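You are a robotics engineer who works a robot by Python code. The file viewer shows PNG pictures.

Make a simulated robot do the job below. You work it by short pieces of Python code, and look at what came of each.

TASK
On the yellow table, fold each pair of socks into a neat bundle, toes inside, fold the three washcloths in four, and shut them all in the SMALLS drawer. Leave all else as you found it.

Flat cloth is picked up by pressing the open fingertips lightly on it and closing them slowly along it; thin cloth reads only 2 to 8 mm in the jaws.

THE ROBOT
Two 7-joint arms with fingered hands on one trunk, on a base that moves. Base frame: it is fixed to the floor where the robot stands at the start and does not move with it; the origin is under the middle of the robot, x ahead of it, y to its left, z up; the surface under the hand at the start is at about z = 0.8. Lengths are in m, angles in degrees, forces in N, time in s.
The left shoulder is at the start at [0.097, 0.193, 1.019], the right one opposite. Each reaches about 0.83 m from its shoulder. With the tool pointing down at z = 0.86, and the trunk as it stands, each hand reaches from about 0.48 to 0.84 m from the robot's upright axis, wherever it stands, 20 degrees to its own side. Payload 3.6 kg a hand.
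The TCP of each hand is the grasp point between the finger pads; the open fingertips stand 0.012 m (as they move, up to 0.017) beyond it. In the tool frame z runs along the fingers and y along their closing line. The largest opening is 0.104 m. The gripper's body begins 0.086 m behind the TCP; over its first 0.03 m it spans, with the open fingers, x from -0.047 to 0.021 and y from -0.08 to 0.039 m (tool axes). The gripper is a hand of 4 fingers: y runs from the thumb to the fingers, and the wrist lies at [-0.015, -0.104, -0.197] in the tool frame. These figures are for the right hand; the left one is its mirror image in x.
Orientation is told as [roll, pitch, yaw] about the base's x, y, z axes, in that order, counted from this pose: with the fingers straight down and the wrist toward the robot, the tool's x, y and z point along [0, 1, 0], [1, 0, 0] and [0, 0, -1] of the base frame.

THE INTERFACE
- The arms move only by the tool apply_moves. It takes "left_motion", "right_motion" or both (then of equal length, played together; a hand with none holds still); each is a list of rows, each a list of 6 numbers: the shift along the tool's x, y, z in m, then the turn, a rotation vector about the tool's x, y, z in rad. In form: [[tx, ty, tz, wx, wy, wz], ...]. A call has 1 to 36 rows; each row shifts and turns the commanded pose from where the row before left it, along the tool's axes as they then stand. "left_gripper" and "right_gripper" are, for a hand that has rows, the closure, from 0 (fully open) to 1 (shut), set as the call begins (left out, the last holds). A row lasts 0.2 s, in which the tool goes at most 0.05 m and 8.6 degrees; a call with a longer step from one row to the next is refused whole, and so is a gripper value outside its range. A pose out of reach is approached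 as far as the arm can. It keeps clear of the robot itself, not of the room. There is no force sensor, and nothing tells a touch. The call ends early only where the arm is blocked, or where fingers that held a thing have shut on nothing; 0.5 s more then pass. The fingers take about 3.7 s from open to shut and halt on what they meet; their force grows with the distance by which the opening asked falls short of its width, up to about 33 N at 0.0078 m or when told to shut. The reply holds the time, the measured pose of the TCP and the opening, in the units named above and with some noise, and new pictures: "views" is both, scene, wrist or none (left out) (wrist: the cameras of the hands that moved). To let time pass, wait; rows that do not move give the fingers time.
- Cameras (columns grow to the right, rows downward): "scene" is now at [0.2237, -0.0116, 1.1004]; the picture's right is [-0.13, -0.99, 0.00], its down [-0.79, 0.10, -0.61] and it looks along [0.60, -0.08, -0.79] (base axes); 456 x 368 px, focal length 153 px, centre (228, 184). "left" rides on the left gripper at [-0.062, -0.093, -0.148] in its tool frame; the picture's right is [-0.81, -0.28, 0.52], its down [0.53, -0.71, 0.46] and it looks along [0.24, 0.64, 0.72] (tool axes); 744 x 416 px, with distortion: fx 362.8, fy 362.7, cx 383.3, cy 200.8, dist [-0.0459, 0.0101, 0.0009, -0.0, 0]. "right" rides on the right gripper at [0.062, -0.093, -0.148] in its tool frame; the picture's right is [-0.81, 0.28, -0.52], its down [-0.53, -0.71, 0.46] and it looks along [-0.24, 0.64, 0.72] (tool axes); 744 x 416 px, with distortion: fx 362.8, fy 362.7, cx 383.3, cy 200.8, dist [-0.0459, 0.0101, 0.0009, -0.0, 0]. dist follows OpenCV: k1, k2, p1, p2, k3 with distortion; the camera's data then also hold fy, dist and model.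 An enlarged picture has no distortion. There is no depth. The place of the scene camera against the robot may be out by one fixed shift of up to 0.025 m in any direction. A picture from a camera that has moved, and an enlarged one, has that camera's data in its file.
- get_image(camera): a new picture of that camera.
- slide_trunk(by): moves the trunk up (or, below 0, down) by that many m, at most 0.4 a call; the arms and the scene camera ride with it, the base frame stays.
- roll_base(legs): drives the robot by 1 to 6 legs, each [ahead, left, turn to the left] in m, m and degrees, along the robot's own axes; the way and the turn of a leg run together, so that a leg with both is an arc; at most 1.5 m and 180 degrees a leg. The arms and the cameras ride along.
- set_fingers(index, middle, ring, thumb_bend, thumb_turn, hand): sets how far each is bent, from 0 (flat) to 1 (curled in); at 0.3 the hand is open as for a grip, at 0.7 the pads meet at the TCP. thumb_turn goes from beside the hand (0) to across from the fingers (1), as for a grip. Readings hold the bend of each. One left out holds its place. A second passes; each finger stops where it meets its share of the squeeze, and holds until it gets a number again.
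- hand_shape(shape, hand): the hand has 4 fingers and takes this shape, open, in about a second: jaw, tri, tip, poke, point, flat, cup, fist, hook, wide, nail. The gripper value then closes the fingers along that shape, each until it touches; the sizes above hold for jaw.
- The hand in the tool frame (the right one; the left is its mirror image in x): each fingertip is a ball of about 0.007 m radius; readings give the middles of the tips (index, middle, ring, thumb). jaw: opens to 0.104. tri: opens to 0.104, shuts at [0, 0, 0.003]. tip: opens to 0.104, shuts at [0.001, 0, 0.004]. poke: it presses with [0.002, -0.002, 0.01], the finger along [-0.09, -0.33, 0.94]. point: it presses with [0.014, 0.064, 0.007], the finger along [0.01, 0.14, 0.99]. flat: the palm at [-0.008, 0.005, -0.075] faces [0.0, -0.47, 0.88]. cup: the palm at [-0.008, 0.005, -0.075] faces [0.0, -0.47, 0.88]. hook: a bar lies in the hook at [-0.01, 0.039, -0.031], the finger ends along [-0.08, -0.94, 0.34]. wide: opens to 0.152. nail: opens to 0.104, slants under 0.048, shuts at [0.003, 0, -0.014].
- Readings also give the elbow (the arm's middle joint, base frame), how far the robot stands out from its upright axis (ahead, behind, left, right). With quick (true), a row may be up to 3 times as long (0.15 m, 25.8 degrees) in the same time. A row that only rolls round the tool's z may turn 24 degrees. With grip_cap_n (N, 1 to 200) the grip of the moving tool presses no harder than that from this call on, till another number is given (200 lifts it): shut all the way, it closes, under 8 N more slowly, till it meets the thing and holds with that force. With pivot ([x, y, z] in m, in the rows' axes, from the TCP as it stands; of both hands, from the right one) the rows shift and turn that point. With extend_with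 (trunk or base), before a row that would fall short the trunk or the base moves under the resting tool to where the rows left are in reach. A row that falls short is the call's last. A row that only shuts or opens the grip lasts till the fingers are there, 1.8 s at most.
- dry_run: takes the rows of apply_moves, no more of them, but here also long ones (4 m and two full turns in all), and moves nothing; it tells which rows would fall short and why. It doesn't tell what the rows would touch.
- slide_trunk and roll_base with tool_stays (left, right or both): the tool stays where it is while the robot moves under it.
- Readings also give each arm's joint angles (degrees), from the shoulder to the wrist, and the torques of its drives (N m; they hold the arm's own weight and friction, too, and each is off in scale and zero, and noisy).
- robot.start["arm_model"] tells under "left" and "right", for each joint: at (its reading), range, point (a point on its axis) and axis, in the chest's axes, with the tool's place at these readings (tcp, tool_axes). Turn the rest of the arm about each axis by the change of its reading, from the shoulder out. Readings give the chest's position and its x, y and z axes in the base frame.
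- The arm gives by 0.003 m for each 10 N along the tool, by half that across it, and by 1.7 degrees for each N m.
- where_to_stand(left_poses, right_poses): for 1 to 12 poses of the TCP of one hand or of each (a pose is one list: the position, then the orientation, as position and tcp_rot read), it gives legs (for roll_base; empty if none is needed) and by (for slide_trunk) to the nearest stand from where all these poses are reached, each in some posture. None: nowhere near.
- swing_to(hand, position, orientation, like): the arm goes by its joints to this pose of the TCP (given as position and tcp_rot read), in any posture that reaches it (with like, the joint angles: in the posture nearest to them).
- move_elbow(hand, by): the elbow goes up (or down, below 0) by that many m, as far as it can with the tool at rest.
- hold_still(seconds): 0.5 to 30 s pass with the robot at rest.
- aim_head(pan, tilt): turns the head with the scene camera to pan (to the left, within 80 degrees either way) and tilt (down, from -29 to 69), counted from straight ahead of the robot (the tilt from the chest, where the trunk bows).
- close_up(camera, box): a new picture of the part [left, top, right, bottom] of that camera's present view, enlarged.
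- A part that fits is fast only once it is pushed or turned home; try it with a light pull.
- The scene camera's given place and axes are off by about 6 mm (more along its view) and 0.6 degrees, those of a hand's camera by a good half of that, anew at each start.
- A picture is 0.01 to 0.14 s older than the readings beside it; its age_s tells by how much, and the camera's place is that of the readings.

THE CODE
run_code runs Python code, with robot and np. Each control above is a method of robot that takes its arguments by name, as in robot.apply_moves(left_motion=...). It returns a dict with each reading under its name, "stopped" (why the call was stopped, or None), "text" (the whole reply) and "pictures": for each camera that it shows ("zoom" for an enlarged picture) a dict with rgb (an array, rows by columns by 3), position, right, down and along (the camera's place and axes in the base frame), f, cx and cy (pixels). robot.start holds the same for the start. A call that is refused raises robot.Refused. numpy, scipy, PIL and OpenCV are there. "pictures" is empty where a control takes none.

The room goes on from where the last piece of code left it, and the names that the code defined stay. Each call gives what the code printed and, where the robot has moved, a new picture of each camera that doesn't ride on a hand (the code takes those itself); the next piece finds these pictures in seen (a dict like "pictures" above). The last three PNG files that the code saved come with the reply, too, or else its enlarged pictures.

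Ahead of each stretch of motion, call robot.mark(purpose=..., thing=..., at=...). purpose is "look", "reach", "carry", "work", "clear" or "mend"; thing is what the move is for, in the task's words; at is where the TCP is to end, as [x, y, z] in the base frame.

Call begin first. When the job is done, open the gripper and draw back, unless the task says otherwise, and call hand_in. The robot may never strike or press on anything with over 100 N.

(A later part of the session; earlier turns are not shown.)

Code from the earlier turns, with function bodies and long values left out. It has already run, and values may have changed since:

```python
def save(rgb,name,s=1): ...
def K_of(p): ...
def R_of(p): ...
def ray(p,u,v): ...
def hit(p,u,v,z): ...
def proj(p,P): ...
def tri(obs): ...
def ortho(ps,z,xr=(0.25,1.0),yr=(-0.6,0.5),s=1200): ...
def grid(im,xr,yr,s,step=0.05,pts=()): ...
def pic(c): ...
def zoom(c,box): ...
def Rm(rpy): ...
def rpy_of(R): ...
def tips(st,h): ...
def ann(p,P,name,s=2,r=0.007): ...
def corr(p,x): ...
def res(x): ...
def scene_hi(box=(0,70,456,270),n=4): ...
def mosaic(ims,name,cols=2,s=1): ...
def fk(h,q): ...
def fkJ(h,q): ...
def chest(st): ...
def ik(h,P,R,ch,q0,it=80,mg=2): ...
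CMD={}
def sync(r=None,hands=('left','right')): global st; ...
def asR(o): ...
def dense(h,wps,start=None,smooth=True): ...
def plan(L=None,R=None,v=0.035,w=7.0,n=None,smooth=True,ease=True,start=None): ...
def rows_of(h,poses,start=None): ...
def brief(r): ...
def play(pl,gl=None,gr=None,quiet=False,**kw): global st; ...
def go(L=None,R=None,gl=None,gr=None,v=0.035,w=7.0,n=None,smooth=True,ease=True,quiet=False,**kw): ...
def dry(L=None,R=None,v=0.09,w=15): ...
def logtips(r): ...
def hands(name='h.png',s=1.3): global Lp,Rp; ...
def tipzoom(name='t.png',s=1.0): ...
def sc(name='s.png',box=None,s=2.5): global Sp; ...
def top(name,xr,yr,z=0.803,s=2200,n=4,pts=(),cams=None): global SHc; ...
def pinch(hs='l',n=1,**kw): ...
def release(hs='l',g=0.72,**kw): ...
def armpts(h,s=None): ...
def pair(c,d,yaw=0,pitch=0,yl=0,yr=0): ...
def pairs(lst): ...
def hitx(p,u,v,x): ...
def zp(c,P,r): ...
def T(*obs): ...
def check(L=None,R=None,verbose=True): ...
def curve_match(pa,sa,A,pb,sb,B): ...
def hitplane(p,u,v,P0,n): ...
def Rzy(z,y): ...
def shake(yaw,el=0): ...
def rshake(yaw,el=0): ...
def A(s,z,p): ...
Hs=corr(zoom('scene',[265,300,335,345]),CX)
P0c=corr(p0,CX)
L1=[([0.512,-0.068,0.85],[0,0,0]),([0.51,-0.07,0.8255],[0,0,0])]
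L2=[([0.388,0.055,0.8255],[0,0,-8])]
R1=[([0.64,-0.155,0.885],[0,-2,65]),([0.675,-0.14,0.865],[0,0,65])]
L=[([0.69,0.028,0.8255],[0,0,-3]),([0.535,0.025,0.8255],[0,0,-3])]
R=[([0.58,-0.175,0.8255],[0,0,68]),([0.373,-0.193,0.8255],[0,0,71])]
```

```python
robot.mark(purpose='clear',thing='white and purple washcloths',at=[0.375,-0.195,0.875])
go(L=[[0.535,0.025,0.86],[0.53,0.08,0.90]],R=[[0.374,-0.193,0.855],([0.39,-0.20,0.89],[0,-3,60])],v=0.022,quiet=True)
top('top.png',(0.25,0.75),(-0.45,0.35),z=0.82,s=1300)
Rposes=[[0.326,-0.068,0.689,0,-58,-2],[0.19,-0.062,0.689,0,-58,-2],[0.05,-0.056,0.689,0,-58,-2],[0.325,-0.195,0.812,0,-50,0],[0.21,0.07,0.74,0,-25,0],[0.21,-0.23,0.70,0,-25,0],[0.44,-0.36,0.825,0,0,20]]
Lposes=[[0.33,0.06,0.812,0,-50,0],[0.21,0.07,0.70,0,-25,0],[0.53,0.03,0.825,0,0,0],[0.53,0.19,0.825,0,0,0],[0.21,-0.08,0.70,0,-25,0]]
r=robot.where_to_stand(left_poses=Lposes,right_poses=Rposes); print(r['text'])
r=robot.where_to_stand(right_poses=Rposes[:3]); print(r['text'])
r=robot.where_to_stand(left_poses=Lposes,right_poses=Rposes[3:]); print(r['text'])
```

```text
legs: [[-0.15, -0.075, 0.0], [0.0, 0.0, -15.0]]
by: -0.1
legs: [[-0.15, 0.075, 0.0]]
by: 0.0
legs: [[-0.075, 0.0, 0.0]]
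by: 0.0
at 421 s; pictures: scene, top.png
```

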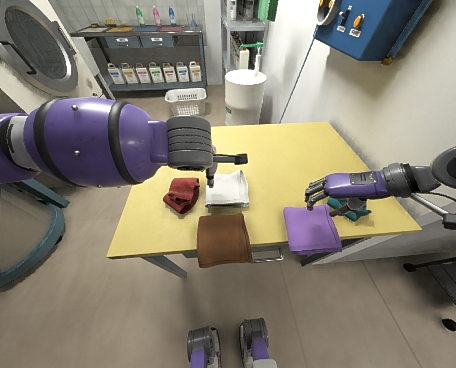

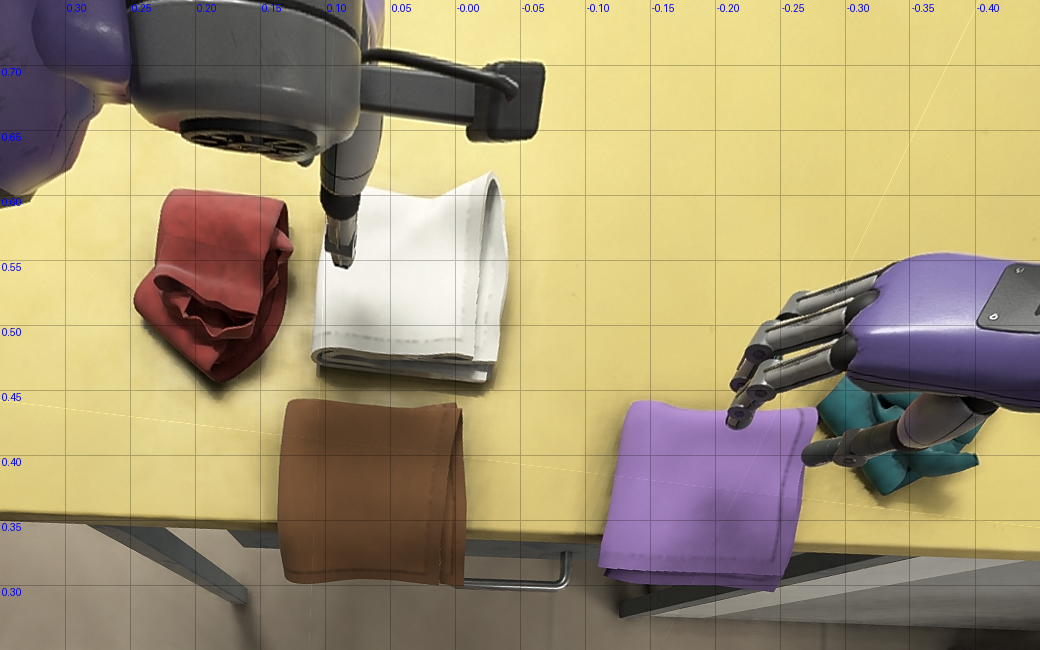

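```python
robot.mark(purpose='reach',thing='SMALLS drawer',at=[0.16,-0.12,0.89])
st=robot.roll_base(legs=[[-0.228,0.084,0]]); sync(st); brief(st); print(st['robot x, y, heading'],st['stands out'],st['right_elbow'],st['left_elbow'])
sc('s.png',None,2.2)
H2=zp('scene',[0.33,-0.07,0.71],0.14); save(H2['rgb'],'h2.png',2.0)
pre=([0.265,-0.066,0.712],[0,-58,-2])
R=[([0.19,-0.10,0.82],[0,-30,30]),pre,([0.326,-0.068,0.689],[0,-58,-2]),([0.05,-0.056,0.689],[0,-58,-2])]
r=dry(R=R,v=0.04,w=8); check(R=R[:2]); check(R=R)
```

```text
t 423.5
  l p [0.3052, 0.162, 0.9001] rot [0.1, 0.0, -3.1] w 0.0428 err [0. 0. 0.] q [114  26 -97 114  45 -82  90]
  r p [0.1659, -0.1176, 0.8904] rot [0.2, -3.0, 60.1] w 0.0376 err [0. 0. 0.] q [ 86  96 -76 127 110 -40 -45]
[-0.1931, 0.1582, 0.3] [0.57, 0.26, 0.37, 0.57] [-0.124, -0.346, 1.171] [0.165, 0.467, 1.135]
19 rows: every row is in reach
right fingertips at the last pose, as now bent (base frame): [[0.067, -0.051, 0.71], [0.067, -0.068, 0.71], [0.063, -0.084, 0.712], [0.037, -0.055, 0.664]]
right clear: wall 0.336 box 0.668 table 0.228 ikerr 0.0005 q [  75   42 -128   90  121   99  -36] elbow [ 0.04 -0.22  0.98]
right clear: wall 0.335 box 0.658 table 0.180 ikerr 0.0005 q [  40   45 -116   92   96  113  -45] elbow [-0.09 -0.23  0.92]
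at 424 s; pictures: scene, s.png, h2.png
```

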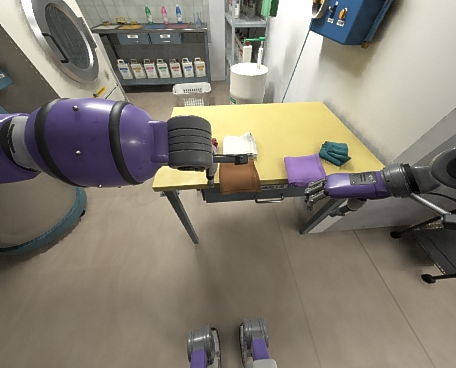

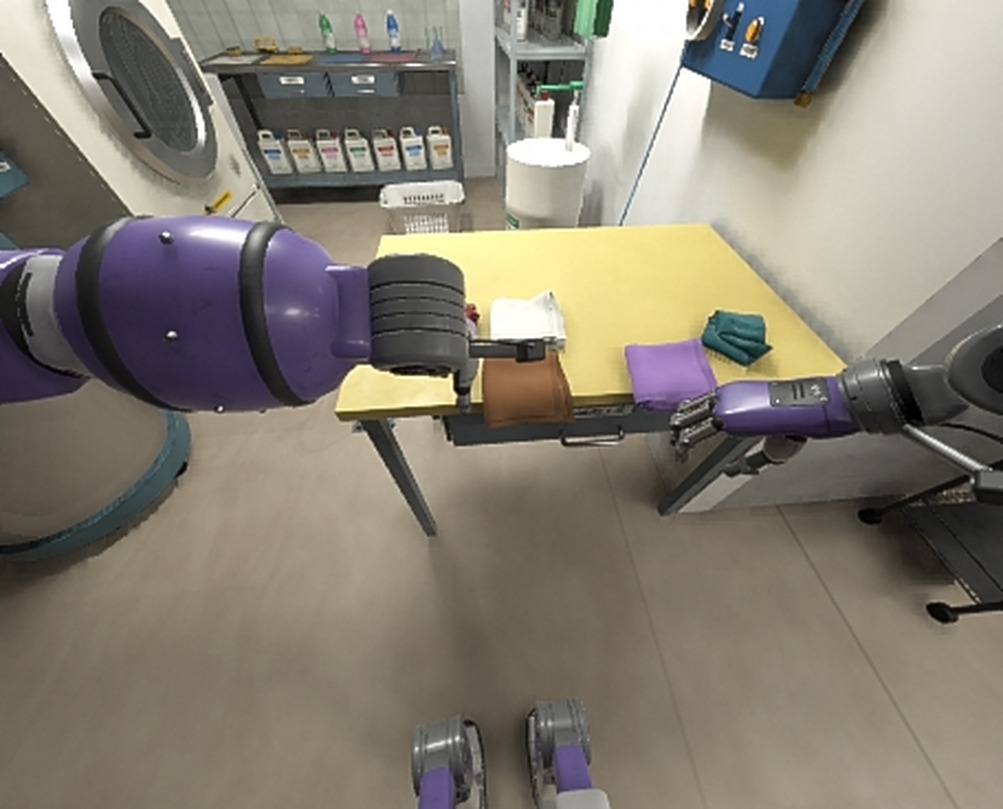

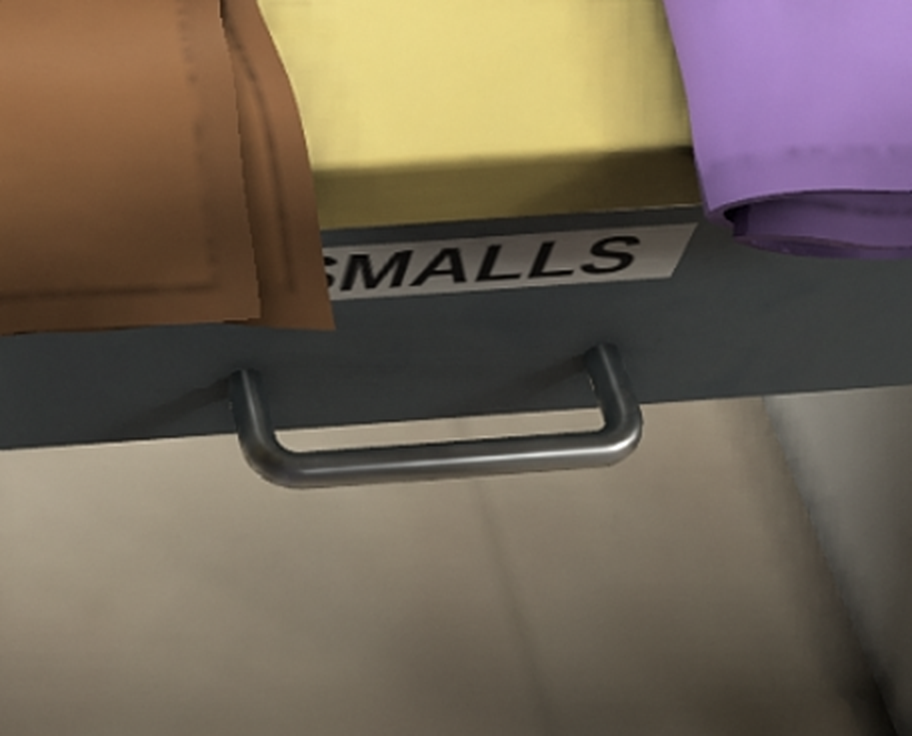

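```python
print('barL',T((P0c,2.5,567,641),(Hs,1.6,182,335),(H2,2,285,468)),'barR',T((P0c,2.5,673,632),(Hs,1.6,572,291),(H2,2,620,445)))
print('postL',T((P0c,2.5,560,610),(H2,2,244,377)),'postR',T((P0c,2.5,668,601),(H2,2,601,352)))
print('bottom',hitx(H2,450/2,417/2,0.356).round(3),'top',hitx(H2,450/2,222/2,0.356).round(3))
```

```text
barL (array([ 0.323, -0.022,  0.678]), array([3.2, 2.8, 2.6])) barR (array([ 0.319, -0.131,  0.675]), array([2.6, 1.9, 2.4]))
postL (array([ 0.36 , -0.017,  0.67 ]), array([0.1, 0.1])) postR (array([ 0.354, -0.137,  0.671]), array([0.5, 0.5]))
bottom [ 0.356 -0.093  0.636] top [ 0.356 -0.066  0.753]
at 424 s; pictures: none, as the robot has not moved
```

```python
ch=chest(st); q0=np.array(st['right_joint angles'])
def swingpath(h,P,rpy,like):
    ch=chest(st); q0=np.array(st[h+'_joint angles'])
    q1,e,pts=ik(h,P,Rm(rpy),ch,like,it=200); print('end q',q1.round(),round(e,4),'elbow',pts[3].round(2),'wrist',pts[5].round(2))
    c,C=ch
    for u in np.linspace(0,1,7):
        p,r,pt=fk(h,q0+(q1-q0)*u); print('  ',(C@p+c).round(3),'elbow',(C@pt[3]+c).round(2))
    return q1
q1=swingpath('right',[0.24,-0.068,0.715],[0,-58,-2],[15,15,0,80,0,-10,0])
for P in ([0.326,-0.07,0.677],[0.19,-0.064,0.677],[0.05,-0.058,0.677]):
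    q1,e,pts=ik('right',P,Rm([0,-58,-2]),ch,q1,it=200); print(q1.round(),round(e,4),pts[3].round(2),pts[5].round(2))
```

```text
end q [ 2.  4.  4. 93.  1. 28.  4.] 0.0003 elbow [-0.24 -0.05  0.87] wrist [ 0.02 -0.08  0.73]
   [ 0.166 -0.117  0.891] elbow [-0.12 -0.35  1.17]
   [ 0.255 -0.06   0.875] elbow [-0.06 -0.34  1.12]
   [0.32  0.008 0.878] elbow [-0.03 -0.31  1.04]
   [0.359 0.041 0.884] elbow [-0.04 -0.26  0.96]
   [0.369 0.025 0.866] elbow [-0.09 -0.2   0.9 ]
   [ 0.335 -0.024  0.805] elbow [-0.16 -0.13  0.87]
   [ 0.24  -0.068  0.715] elbow [-0.24 -0.05  0.87]
[20.  4.  3. 71.  1. 32.  4.] 0.0 [-0.14 -0.06  0.85] [ 0.1  -0.08  0.69]
[-2.  3.  4. 86.  1. 39.  3.] 0.0 [-0.26 -0.05  0.88] [-0.03 -0.07  0.69]
[-19.   2.   4.  88.   1.  55.   3.] 0.0 [-0.34 -0.04  0.93] [-0.17 -0.07  0.69]
at 424 s; pictures: none, as the robot has not moved
```

```python
q1=swingpath('right',[0.10,-0.10,0.76],[0,-48,-2],[0,15,0,100,0,10,0])
q1=swingpath('right',[0.12,-0.12,0.74],[0,-50,-2],[5,25,-20,100,20,10,0])
R=[([0.17,-0.11,0.84],[-12,-20,40]),([0.24,-0.068,0.715],[0,-58,-2])]
check(R=R)
R=[([0.17,-0.13,0.86],[0,0,0]),([0.24,-0.068,0.715],[0,-58,-2])]
check(R=R); r=dry(R=R,v=0.04,w=8)
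```

```text
end q [-27.   8.   9. 119.   7.  21.   6.] 0.0001 elbow [-0.36 -0.08  0.96] wrist [-0.12 -0.11  0.81]
   [ 0.166 -0.117  0.891] elbow [-0.12 -0.35  1.17]
   [ 0.21  -0.038  0.858] elbow [-0.07 -0.34  1.12]
   [0.234 0.047 0.847] elbow [-0.06 -0.31  1.03]
   [0.247 0.088 0.853] elbow [-0.1  -0.27  0.96]
   [0.247 0.064 0.844] elbow [-0.18 -0.22  0.91]
   [ 0.206 -0.011  0.807] elbow [-0.27 -0.15  0.91]
   [ 0.1  -0.1   0.76] elbow [-0.36 -0.08  0.96]
end q [-22.  16.   6. 111.  22.  26.  -5.] 0.0003 elbow [-0.34 -0.12  0.95] wrist [-0.1  -0.13  0.79]
   [ 0.166 -0.117  0.891] elbow [-0.12 -0.35  1.17]
   [ 0.217 -0.051  0.86 ] elbow [-0.07 -0.34  1.12]
   [0.249 0.02  0.845] elbow [-0.06 -0.32  1.05]
   [0.266 0.057 0.84 ] elbow [-0.09 -0.28  0.97]
   [0.265 0.035 0.824] elbow [-0.16 -0.24  0.93]
   [ 0.223 -0.034  0.785] elbow [-0.25 -0.18  0.92]
   [ 0.12 -0.12  0.74] elbow [-0.34 -0.12  0.95]
right clear: wall 0.340 box 0.672 table 0.248 ikerr 0.0004 q [  73   43 -129   93  -61 -101  142] elbow [ 0.03 -0.23  0.98]
right clear: wall 0.339 box 0.666 table 0.253 ikerr 0.0067 q [  58   49 -106   93  -73  -90  137] elbow [-0.02 -0.25  0.96]
15 rows: every row is in reach
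right fingertips at the last pose, as now bent (base frame): [[0.258, -0.062, 0.736], [0.257, -0.079, 0.736], [0.253, -0.096, 0.738], [0.227, -0.067, 0.689]]
at 424 s; pictures: scene
```

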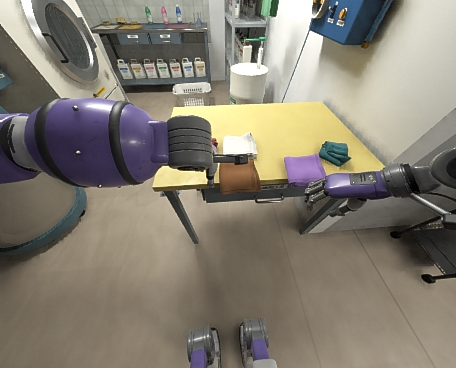

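```python
robot.mark(purpose='reach',thing='SMALLS drawer',at=[0.26,-0.07,0.70])
st=robot.move_elbow(hand='right',by=-0.25); sync(st); brief(st); print(st['right_elbow'])
R=[([0.19,-0.10,0.83],[0,-15,15]),([0.262,-0.07,0.70],[0,-58,-2])]
check(R=R); r=dry(R=R+[([0.326,-0.07,0.677],[0,-58,-2]),([0.05,-0.058,0.677],[0,-58,-2])],v=0.04,w=8)
```

```text
t 425.7
  l p [0.3052, 0.1619, 0.8995] rot [0.1, 0.1, -3.1] w 0.0428 err [0. 0. 0.] q [114  26 -97 114  45 -82  90]
  r p [0.166, -0.1176, 0.8899] rot [0.3, -3.0, 60.1] w 0.0376 err [0. 0. 0.] q [ 163  102 -145  127  101  -53  -40]
[-0.141, -0.341, 1.109]
right clear: wall 0.331 box 0.667 table 0.229 ikerr 0.0004 q [  75   40 -131   87  -57 -100  147] elbow [ 0.05 -0.21  0.97]
21 rows: every row is in reach
right fingertips at the last pose, as now bent (base frame): [[0.067, -0.053, 0.698], [0.067, -0.07, 0.698], [0.063, -0.087, 0.7], [0.037, -0.058, 0.652]]
at 426 s; pictures: scene
```

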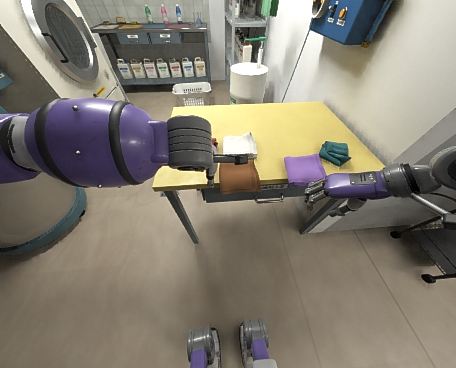

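```python
q1=swingpath('right',[0.16,-0.12,0.76],[0,-50,-2],[5,25,-20,100,20,10,0])
q1=swingpath('right',[0.22,-0.10,0.72],[0,-55,-2],[20,30,-40,90,20,10,0])
R=[([0.19,-0.10,0.83],[0,-15,15]),([0.262,-0.07,0.70],[0,-58,-2])]
r=robot.dry_run(right_motion=rows_of('right',plan(None,R,0.04,8,ease=False)['right'])); print({k:v for k,v in r.items() if k!='pictures'})
```

```text
end q [-17.  15.   8. 115.  22.  17.  -5.] 0.0002 elbow [-0.32 -0.12  0.93] wrist [-0.06 -0.13  0.81]
   [ 0.166 -0.118  0.89 ] elbow [-0.14 -0.34  1.11]
   [ 0.226 -0.124  0.886] elbow [-0.08 -0.34  1.16]
   [ 0.272 -0.018  0.873] elbow [-0.01 -0.32  1.13]
   [0.277 0.112 0.877] elbow [ 0.01 -0.28  1.03]
   [0.284 0.154 0.897] elbow [-0.04 -0.23  0.93]
   [0.28  0.06  0.855] elbow [-0.17 -0.18  0.89]
   [ 0.16 -0.12  0.76] elbow [-0.32 -0.12  0.93]
end q [ -3.  15.  -0.  98.  25.  26. -11.] 0.0 elbow [-0.25 -0.11  0.89] wrist [-0.   -0.11  0.75]
   [ 0.166 -0.118  0.89 ] elbow [-0.14 -0.34  1.11]
   [ 0.246 -0.139  0.894] elbow [-0.08 -0.34  1.16]
   [ 0.316 -0.049  0.889] elbow [-0.01 -0.32  1.14]
   [0.343 0.075 0.887] elbow [ 0.03 -0.28  1.05]
   [0.352 0.126 0.89 ] elbow [-0.01 -0.23  0.95]
   [0.341 0.054 0.837] elbow [-0.11 -0.18  0.88]
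   [ 0.22 -0.1   0.72] elbow [-0.25 -0.11  0.89]
{'stopped': None, 'text': 'every row is in reach\nright fingertips at the last pose, as now bent (base frame): [[0.28, -0.065, 0.721], [0.279, -0.082, 0.721], [0.275, -0.099, 0.723], [0.25, -0.07, 0.675]]', 'every row is in reach': '', 'right fingertips at the last pose, as now bent (base frame)': [[0.28, -0.065, 0.721], [0.279, -0.082, 0.721], [0.275, -0.099, 0.723], [0.25, -0.07, 0.675]]}
at 426 s; pictures: scene
```

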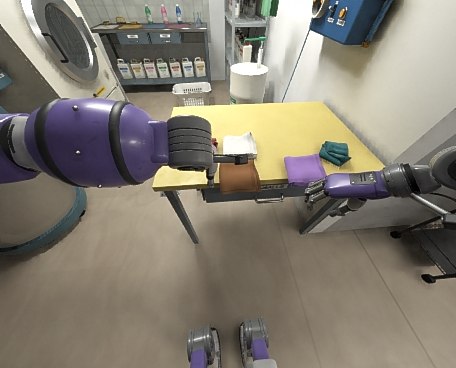

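```python
R=[([0.19,-0.11,0.83],[0,-10,38]),([0.225,-0.09,0.755],[0,-22,15])]
r=dry(R=R,v=0.04,w=8)
go(R=R,v=0.03,w=7,gr=0.6); print(st['right_elbow'])
```

```text
7 rows: every row is in reach
right fingertips at the last pose, as now bent (base frame): [[0.249, -0.077, 0.762], [0.253, -0.094, 0.762], [0.256, -0.111, 0.765], [0.201, -0.097, 0.742]]
t 428.3
  l p [0.3052, 0.1619, 0.8998] rot [0.1, 0.1, -3.1] w 0.0428 err [0.  0.  0.3] q [114  26 -97 114  45 -82  90]
  r p [0.2251, -0.0897, 0.7552] rot [0.3, -22.0, 14.7] w 0.0398 err [0.1 0.3 0.2] q [ 101   74 -132  122  -42  -44  122]
[-0.025, -0.326, 1.11]
at 428 s; pictures: scene
```

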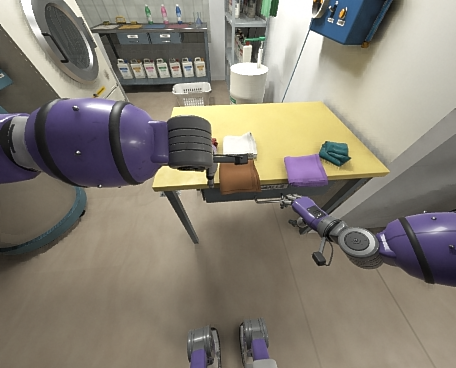

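```python
st=robot.move_elbow(hand='right',by=-0.14); sync(st); brief(st); print(st['right_elbow'])
R=[([0.275,-0.072,0.695],[0,-58,-2])]
check(R=R); r=dry(R=R+[([0.326,-0.07,0.677],[0,-58,-2]),([0.05,-0.058,0.677],[0,-58,-2])],v=0.04,w=8)
```

```text
t 431.2
  l p [0.3053, 0.162, 0.8998] rot [0.1, 0.1, -3.1] w 0.0428 err [0. 0. 0.] q [114  26 -97 114  45 -82  90]
  r p [0.2253, -0.0898, 0.755] rot [0.0, -22.2, 15.0] w 0.0398 err [0. 0. 0.] q [  6  60 -18 122 -10 -25  61]
[-0.161, -0.299, 1.001]
right clear: wall 0.426 box 0.682 table 0.218 ikerr 0.0004 q [ 14 -12  24  84 -43  36  34] elbow [-0.18  0.02  0.86]
14 rows: every row is in reach
right fingertips at the last pose, as now bent (base frame): [[0.068, -0.053, 0.699], [0.067, -0.07, 0.699], [0.063, -0.087, 0.701], [0.036, -0.058, 0.651]]
at 431 s; pictures: scene
```

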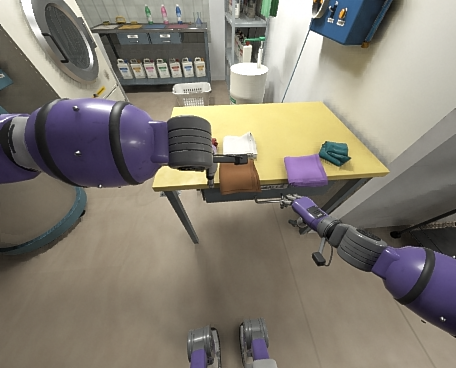

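```python
go(R=R,v=0.025,w=7); print(st['right_elbow'])
Wr=zp('right',[0.33,-0.07,0.68],0.11); save(Wr['rgb'],'w.png',1.5); Rp=pic('right'); save(Rp['rgb'],'r.png',1.3)
```

```text
t 434.1
  l p [0.3052, 0.1619, 0.8999] rot [0.1, 0.1, -3.1] w 0.0428 err [-0.1 -0.1  0.1] q [114  26 -97 114  45 -82  90]
  r p [0.2742, -0.0714, 0.6946] rot [0.0, -57.9, -1.9] w 0.0399 err [-0.8  0.6 -0.4] q [ 10  12  -6  84  25  32 -13]
[-0.194, -0.098, 0.863]
at 434 s; pictures: scene, w.png, r.png
```

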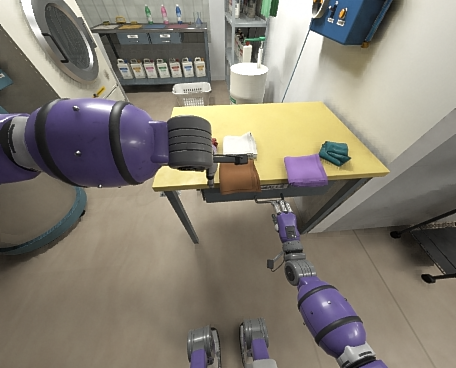

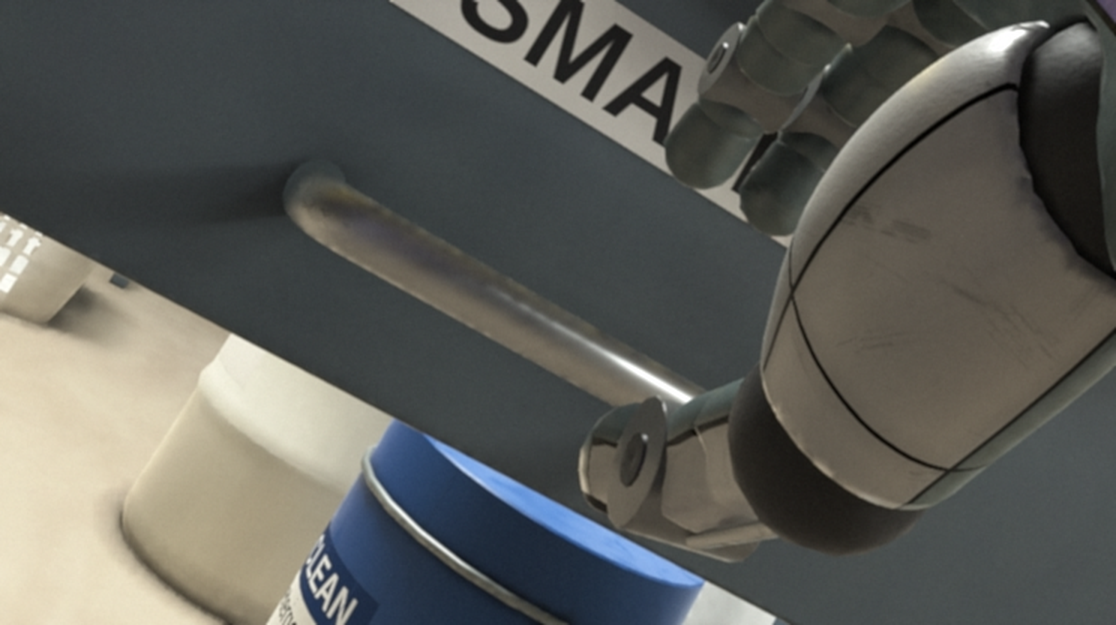

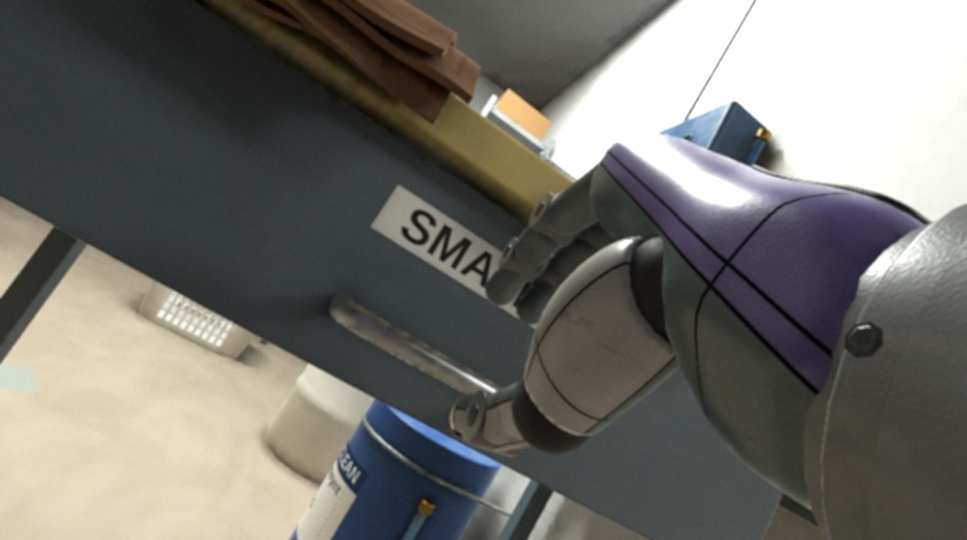

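```python
print(Wr['position'])
for x in (0.312,0.322):
    print(x,[hitx(Wr,u/1.5,v/1.5,x).round(3) for u,v in [(320,208),(480,295),(660,392)]])
print('post',hitx(Wr,315/1.5,185/1.5,0.358).round(3))
print('bottom',hitx(Wr,230/1.5,333/1.5,0.358).round(3),'label',hitx(Rp,398/1.3,184/1.3,0.358).round(3),hitx(Rp,370/1.3,228/1.3,0.358).round(3),'table under',hitx(Rp,450/1.3,168/1.3,0.35).round(3),'table top',hitx(Rp,490/1.3,120/1.3,0.35).round(3))
print('barL',T((Wr,1.5,335,216),(Hs,1.6,182,335)),T((Wr,1.5,335,216),(H2,2,285,468)),T((Wr,1.5,335,216),(P0c,2.5,567,641)))
print('brown corners',hitx(Rp,433/1.3,121/1.3,0.308).round(3),hitx(Rp,470/1.3,100/1.3,0.30).round(3))
```

```text
[ 0.1028 -0.0035  0.6952]
0.312 [array([ 0.312, -0.018,  0.676]), array([ 0.312, -0.05 ,  0.676]), array([ 0.312, -0.09 ,  0.677])]
0.322 [array([ 0.322, -0.019,  0.675]), array([ 0.322, -0.052,  0.675]), array([ 0.322, -0.094,  0.676])]
post [ 0.358 -0.018  0.675]
bottom [ 0.358 -0.019  0.64 ] label [ 0.358 -0.008  0.743] [ 0.358 -0.008  0.716] table under [ 0.35  -0.026  0.765] table top [ 0.35 -0.03  0.8 ]
barL (array([ 0.322, -0.023,  0.675]), array([1.6, 1.6])) (array([ 0.323, -0.021,  0.674]), array([0.5, 0.5])) (array([ 0.327, -0.021,  0.674]), array([0.7, 0.7]))
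brown corners [ 0.308 -0.005  0.766] [ 0.3   -0.013  0.781]
at 434 s; pictures: none, as the robot has not moved
```

```python
robot.mark(purpose='reach',thing='SMALLS drawer',at=[0.3245,-0.07,0.673])
go(R=[([0.3245,-0.07,0.673],[0,-58,-2.4])],v=0.014,quiet=True)
robot.mark(purpose='work',thing='SMALLS drawer',at=[0.27,-0.0677,0.673])
pinch('r',grip_cap_n=30)
Wr=zp('right',[0.32,-0.07,0.675],0.07); save(Wr['rgb'],'w.png',1.2)
tq0=np.array(st['right_torques']) if 'right_torques' in st else None
print([k for k in st if 'right' in k])
```

```text
t 437.7
  l p [0.3051, 0.1619, 0.8998] rot [0.1, 0.1, -3.1] w 0.0428 err [-0.2 -0.1  0. ] q [114  26 -97 114  45 -82  90]
  r p [0.3241, -0.0704, 0.6735] rot [-0.6, -58.0, -1.9] w 0.0058 err [-0.4 -0.4  0.5] q [ 21  11  -8  70  24  35 -11]
   l w 0.0428 tips y [ 0.0287  0.0292  0.0291 -0.0296] z [0.0041 0.0034 0.0002 0.0027] bend [0.53, 0.54, 0.53, 0.54, 1.0]
   r w 0.0058 tips y [ 0.0108  0.0109  0.0105 -0.0102] z [0.0045 0.0039 0.001  0.0018] bend [0.68, 0.67, 0.68, 0.68, 1.0]
['right_position', 'right_tcp_rot', 'right_grip_width', 'right_shape', 'right_bend', 'right_fingertips', 'right_joint angles', 'right_joint torques', 'right_elbow', "right joints allow a turn about the tool's z of"]
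at 438 s; pictures: scene, w.png
```

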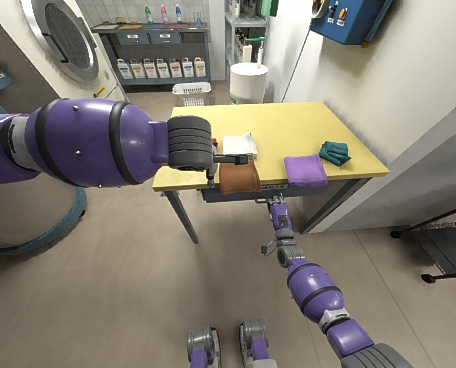

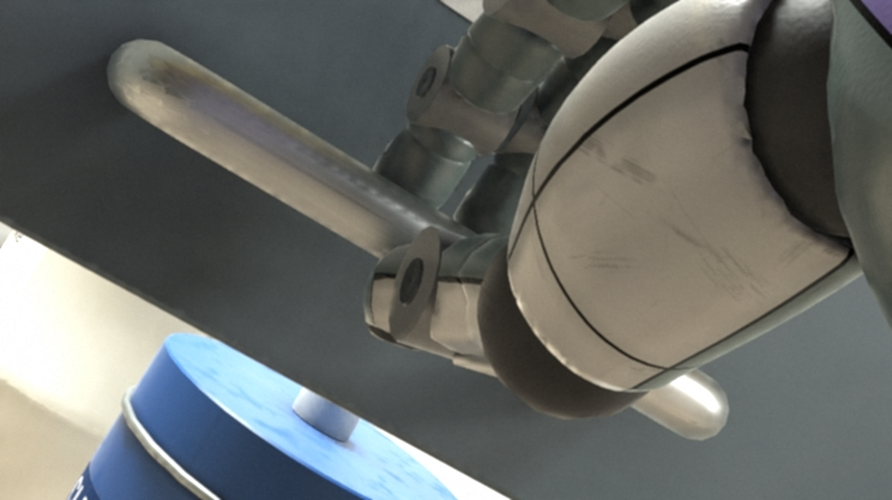

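```python
def HP(d): return [0.3245-d,-0.07+0.042*d,0.673]
tq0=np.array(st['right_joint torques'])
go(R=[HP(0.07)],v=0.012); print(tq0,st['right_joint torques']); logtips(st)
sc('s.png',[190,130,370,260],2.0)
```

```text
t 439.1 STOPPED: stopped in row 6 (right hand): the held thing left the tool; the commanded pose is now the measured one
  l p [0.305, 0.1619, 0.9] rot [0.1, 0.1, -3.1] w 0.0428 err [-0.3 -0.1  0.2] q [114  26 -97 114  45 -82  90]
  r p [0.2612, -0.0674, 0.6732] rot [0.0, -58.0, -2.5] w 0.0000 err [ 6.7 -0.3  0.2] q [ 10  12  -7  79  24  37 -12]
t: 439.1
left_position: [0.305, 0.1619, 0.9]
left_tcp_rot: [0.1, 0.1, -3.1]
left_grip_width: 0.0428
left_shape: jaw
left_bend: [0.53, 0.54, 0.53, 0.54, 1.0]
left_fingertips: [[-0.0057, 0.0287, 0.0041], [0.0109, 0.0292, 0.0034], [0.0279, 0.0291, 0.0002], [0.0005, -0.0296, 0.0027]]
left_joint angles: [114.0, 26.4, -97.2, 114.3, 45.2, -81.8, 90.2]
left_joint torques: [13.98, -1.01, 6.87, 1.8, -0.79, 0.15, 0.21]
left_elbow: [0.164, 0.467, 1.135]
right_position: [0.2612, -0.0674, 0.6732]
right_tcp_rot: [0.0, -58.0, -2.5]
right_grip_width: 0.0
right_shape: jaw
right_bend: [0.7, 0.7, 0.71, 0.71, 1.0]
Traceback (most recent call last):
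  File "code172", line 3, in <module>
    go(R=[HP(0.07)],v=0.012); print(tq0,st['right_joint torques']); logtips(st)
    ~~^^^^^^^^^^^^^^^^^^^^^^
  File "code9", line 72, in go
    return play(plan(L,R,v,w,n,smooth,ease),gl,gr,quiet,**kw)
  File "code9", line 68, in play
    brief(st); print(st['text'][:600]); sync(st,list(pl)); raise RuntimeError('stopped')
                                                           ^^^^^^^^^^^^^^^^^^^^^^^^^^^^^
RuntimeError: stopped
at 439 s; pictures: scene
```

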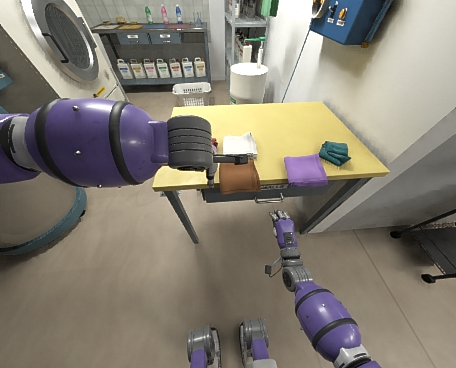

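```python
H3=zp('scene',[0.33,-0.07,0.71],0.14); save(H3['rgb'],'h2.png',2.0)
Wr=zp('right',[0.33,-0.07,0.68],0.11); save(Wr['rgb'],'w.png',1.5)
print(st['text'][600:])
```

```text
right_fingertips: [[0.0068, 0.0051, 0.0036], [-0.0119, 0.006, 0.0051], [-0.0279, 0.0037, -0.0002], [-0.0023, 0.0019, -0.0002]]
right_joint angles: [10.2, 11.5, -7.3, 78.7, 23.8, 36.7, -12.0]
right_joint torques: [3.12, 2.04, 1.25, 4.97, -0.13, 1.12, 0.02]
right_elbow: [-0.193, -0.092, 0.862]
right joints allow a turn about the tool's z of: [30.0, -320.0]
trunk travel left (down, up): [-0.395, 0.141]
robot x, y, heading: [-0.1935, 0.1584, 0.3]
stands out: [0.57, 0.26, 0.37, 0.32]
chest position: [-0.1427, 0.1596, 1.1712]
chest axes: [[0.8777, 0.0046, -0.4792], [-0.0053, 1.0, 0.0], [0.4792, 0.0025, 0.8777]]
head pan, tilt: [-7.2, 52.5]
stopped in row 6 (right hand): the held thing left the tool; the commanded pose is now the measured one
at 439 s; pictures: h2.png, w.png
```

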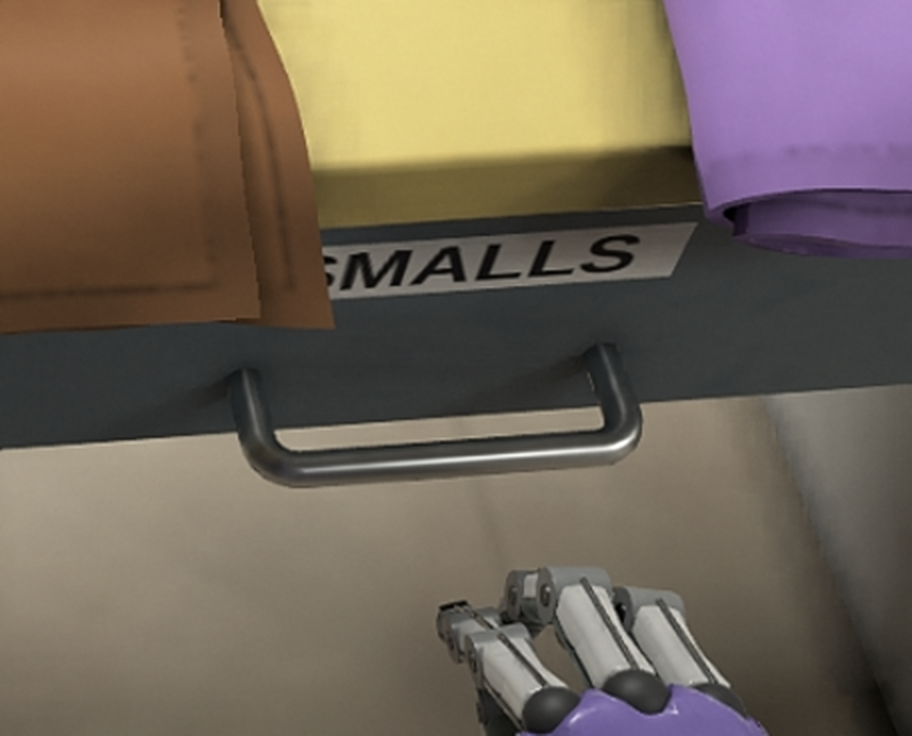

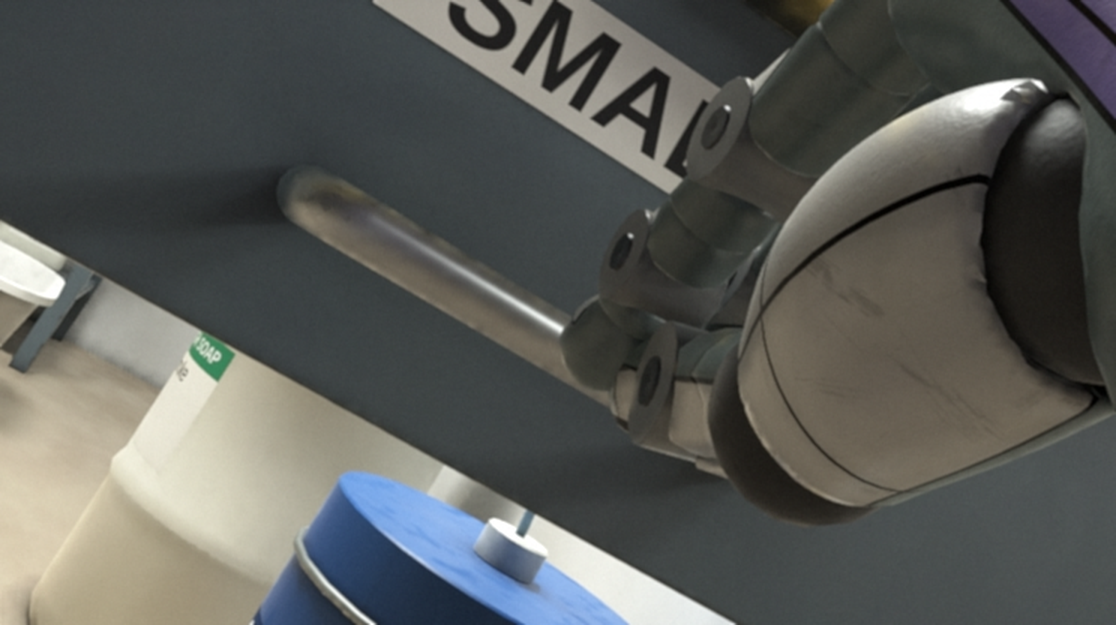

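```python
robot.mark(purpose='mend',thing='SMALLS drawer',at=[0.33,-0.068,0.66])
st=robot.hand_shape(shape='hook',hand='right'); sync(st); brief(st); print(st['right_fingertips'],st['right_bend'])
Rp=pic('right'); save(Rp['rgb'],'r.png',1.3); save(zp('scene',[0.28,-0.07,0.70],0.14)['rgb'],'s.png',1.8)
```

```text
t 440.7
  l p [0.3052, 0.1619, 0.8998] rot [0.1, 0.1, -3.1] w 0.0428 err [0. 0. 0.] q [114  26 -97 114  45 -82  90]
  r p [0.2614, -0.0674, 0.6732] rot [0.0, -58.0, -2.5] w 0.0400 err [0. 0. 0.] q [ 10  12  -7  79  24  37 -12]
[[0.0078, 0.034, -0.0161], [-0.0098, 0.0383, -0.009], [-0.0277, 0.0333, -0.0136], [0.0489, 0.0491, -0.042]] [0.58, 0.5, 0.54, 0.77, 0.16]
at 441 s; pictures: scene, r.png, s.png
```

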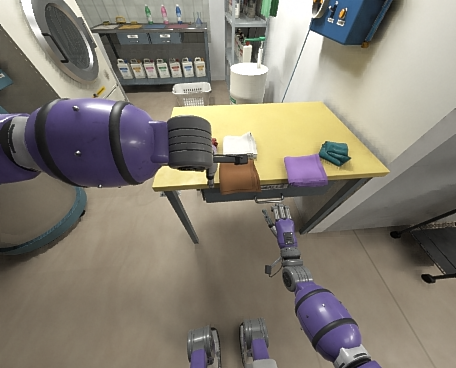

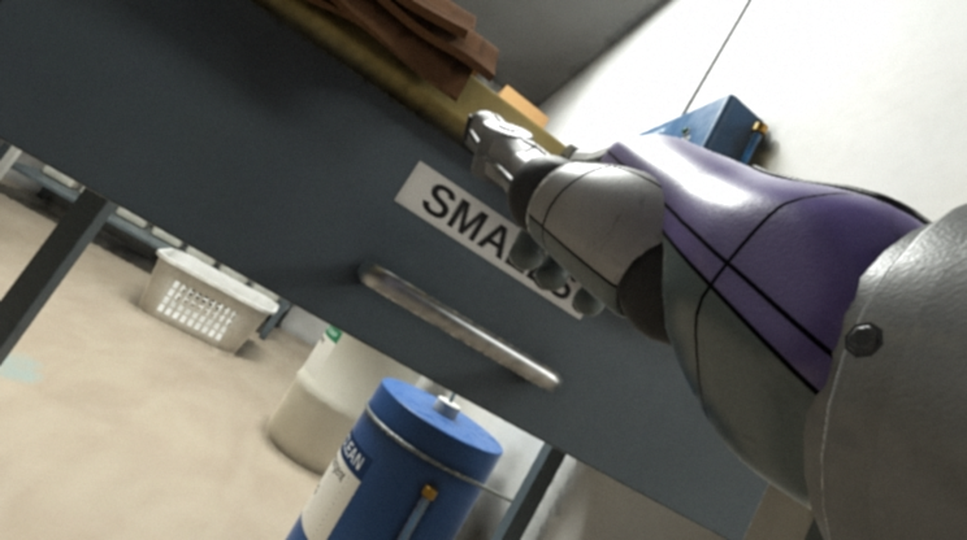

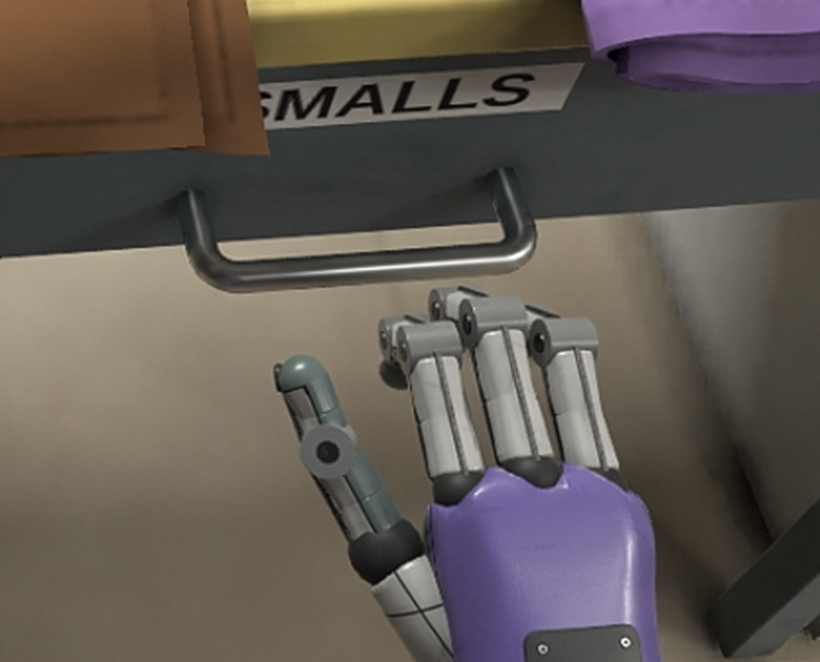

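```python
oh=[0,-63,-2.4]
R1=[([0.30,-0.066,0.66],oh),([0.3325,-0.066,0.657],oh)]
R2=[([0.3325,-0.066,0.621],oh)]
r=dry(R=R1+R2+[([0.05,-0.054,0.621],oh)],v=0.03,w=8)
go(R=R1,v=0.018,quiet=True); go(R=R2,v=0.012)
print(tips(st,'right').round(3))
Rp=zp('right',[0.32,-0.07,0.68],0.09); save(Rp['rgb'],'r.png',1.3); save(zp('scene',[0.31,-0.07,0.69],0.11)['rgb'],'s.png',1.8)
```

```text
14 rows: every row is in reach
right fingertips at the last pose, as now bent (base frame): [[0.051, -0.046, 0.659], [0.058, -0.065, 0.66], [0.051, -0.082, 0.658], [0.036, -0.005, 0.684]]
t 444.4
  l p [0.3055, 0.1619, 0.8996] rot [0.1, 0.1, -3.1] w 0.0428 err [ 0.3  0.  -0.2] q [114  26 -97 114  45 -82  90]
  r p [0.3371, -0.066, 0.6233] rot [-0.3, -62.8, -2.0] w 0.0400 err [4.6 0.  2.3] q [ 37   8 -14  33  19  60  -3]
[[ 0.339 -0.059  0.661]
 [ 0.344 -0.076  0.661]
 [ 0.336 -0.095  0.66 ]
 [ 0.324 -0.016  0.685]]
at 444 s; pictures: scene, r.png, s.png
```

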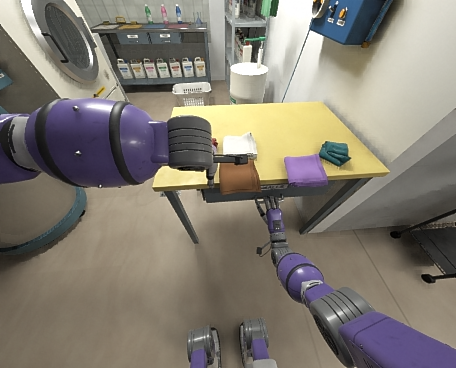

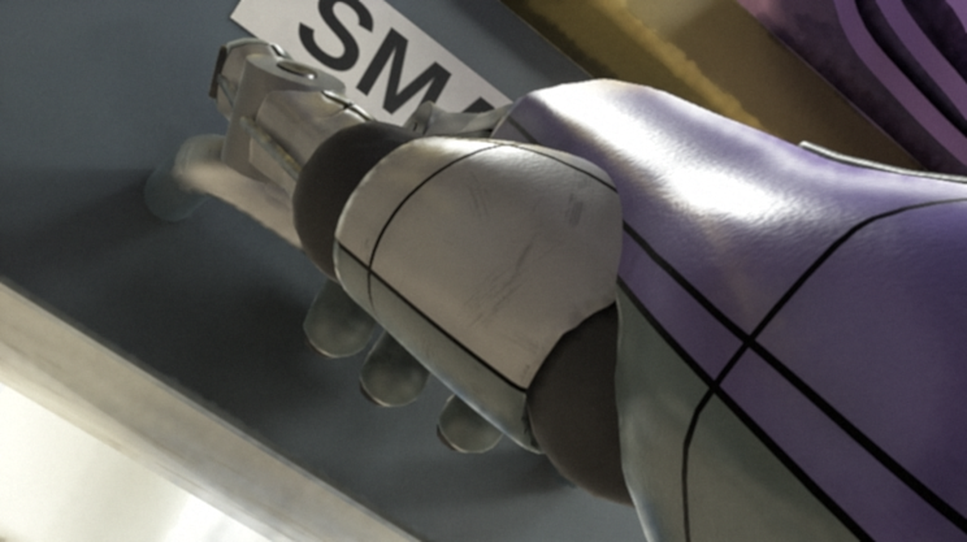

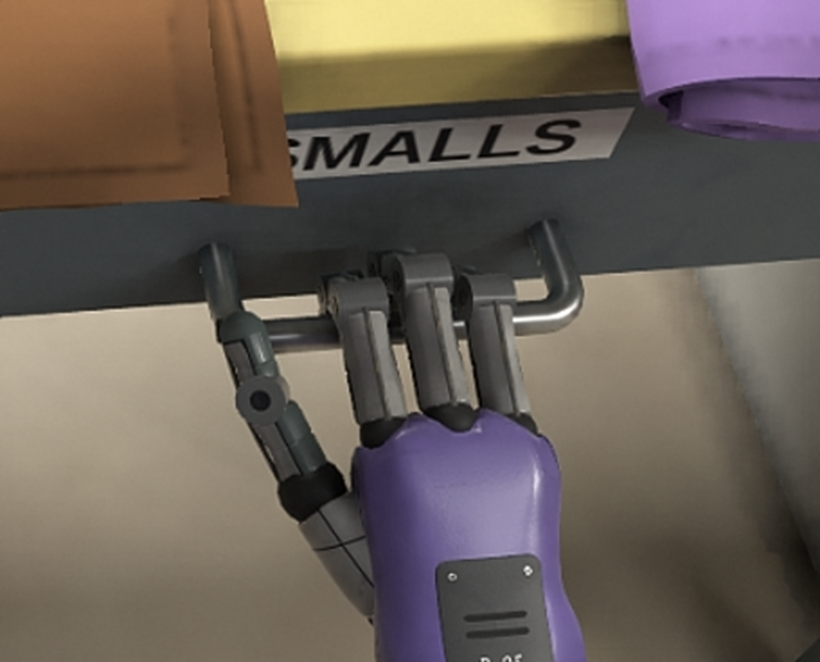

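```python
robot.mark(purpose='work',thing='SMALLS drawer',at=[0.26,-0.063,0.624])
def HP(d): return [0.3325-d,-0.066+0.042*d,0.624]
for d in (0.006,0.012):
    go(R=[HP(d)],n=2,grip_cap_n=200,quiet=True)
    e=(np.array(st['right_position'])-CMD['right'][0])*1000
    print(d,e.round(1),st['right_tcp_rot'],st['right_bend'],st['right_joint torques'])
    if e[0]>11 or e[0]<2.5: break
save(zp('scene',[0.31,-0.07,0.69],0.11)['rgb'],'s.png',1.8)
```

```text
0.006 [ 7.3 -0.2  0.5] [-0.5, -62.0, -1.6] [0.6, 0.53, 0.58, 0.78, 0.13] [-1.69, 0.82, 0.6, 0.03, 0.03, 1.49, 0.08]
0.012 [ 7.3 -0.1  0.4] [-0.7, -62.0, -1.6] [0.6, 0.53, 0.59, 0.78, 0.13] [-2.39, 0.99, 0.14, -0.06, -0.07, 1.43, 0.12]
at 446 s; pictures: scene, s.png
```

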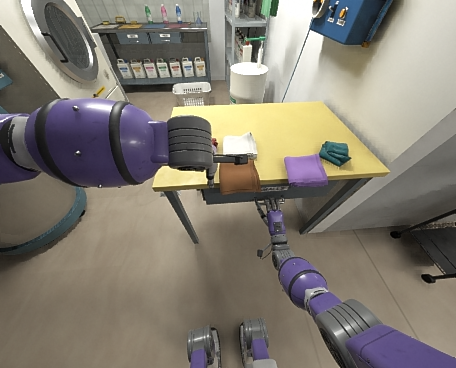

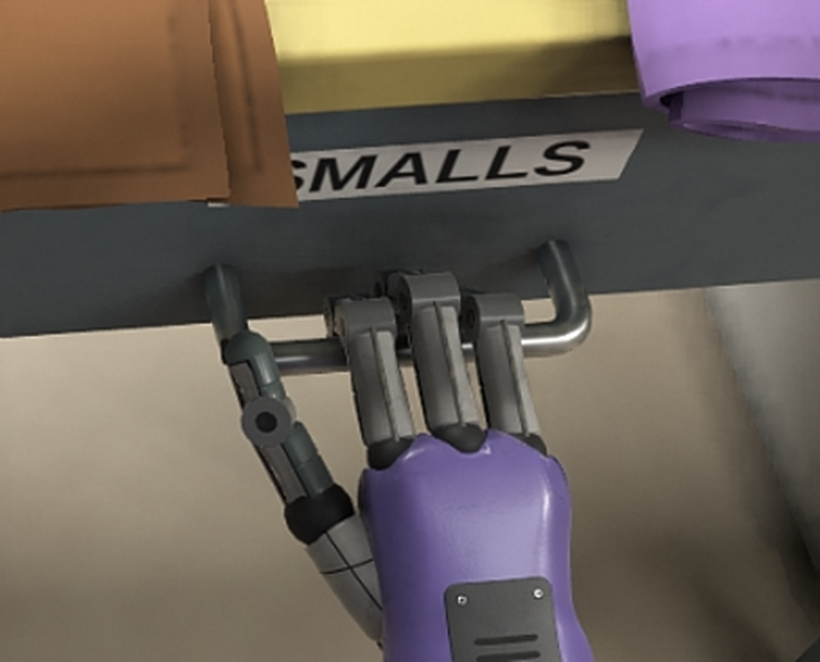

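```python
go(R=[HP(0.095)],v=0.016); print(st['right_joint torques'])
sc('s.png',[190,130,370,260],2.0)
```

```text
t 447.9
  l p [0.3062, 0.1619, 0.8993] rot [0.1, 0.1, -3.1] w 0.0428 err [ 1.   0.  -0.5] q [114  26 -97 114  45 -82  90]
  r p [0.2442, -0.0624, 0.6239] rot [-0.4, -61.9, -1.8] w 0.0400 err [ 6.7 -0.4 -0.1] q [ 17  10 -11  56  20  56  -7]
[-5.28, 0.1, -0.29, 0.19, -0.28, 1.58, 0.11]
at 448 s; pictures: scene, s.png
```

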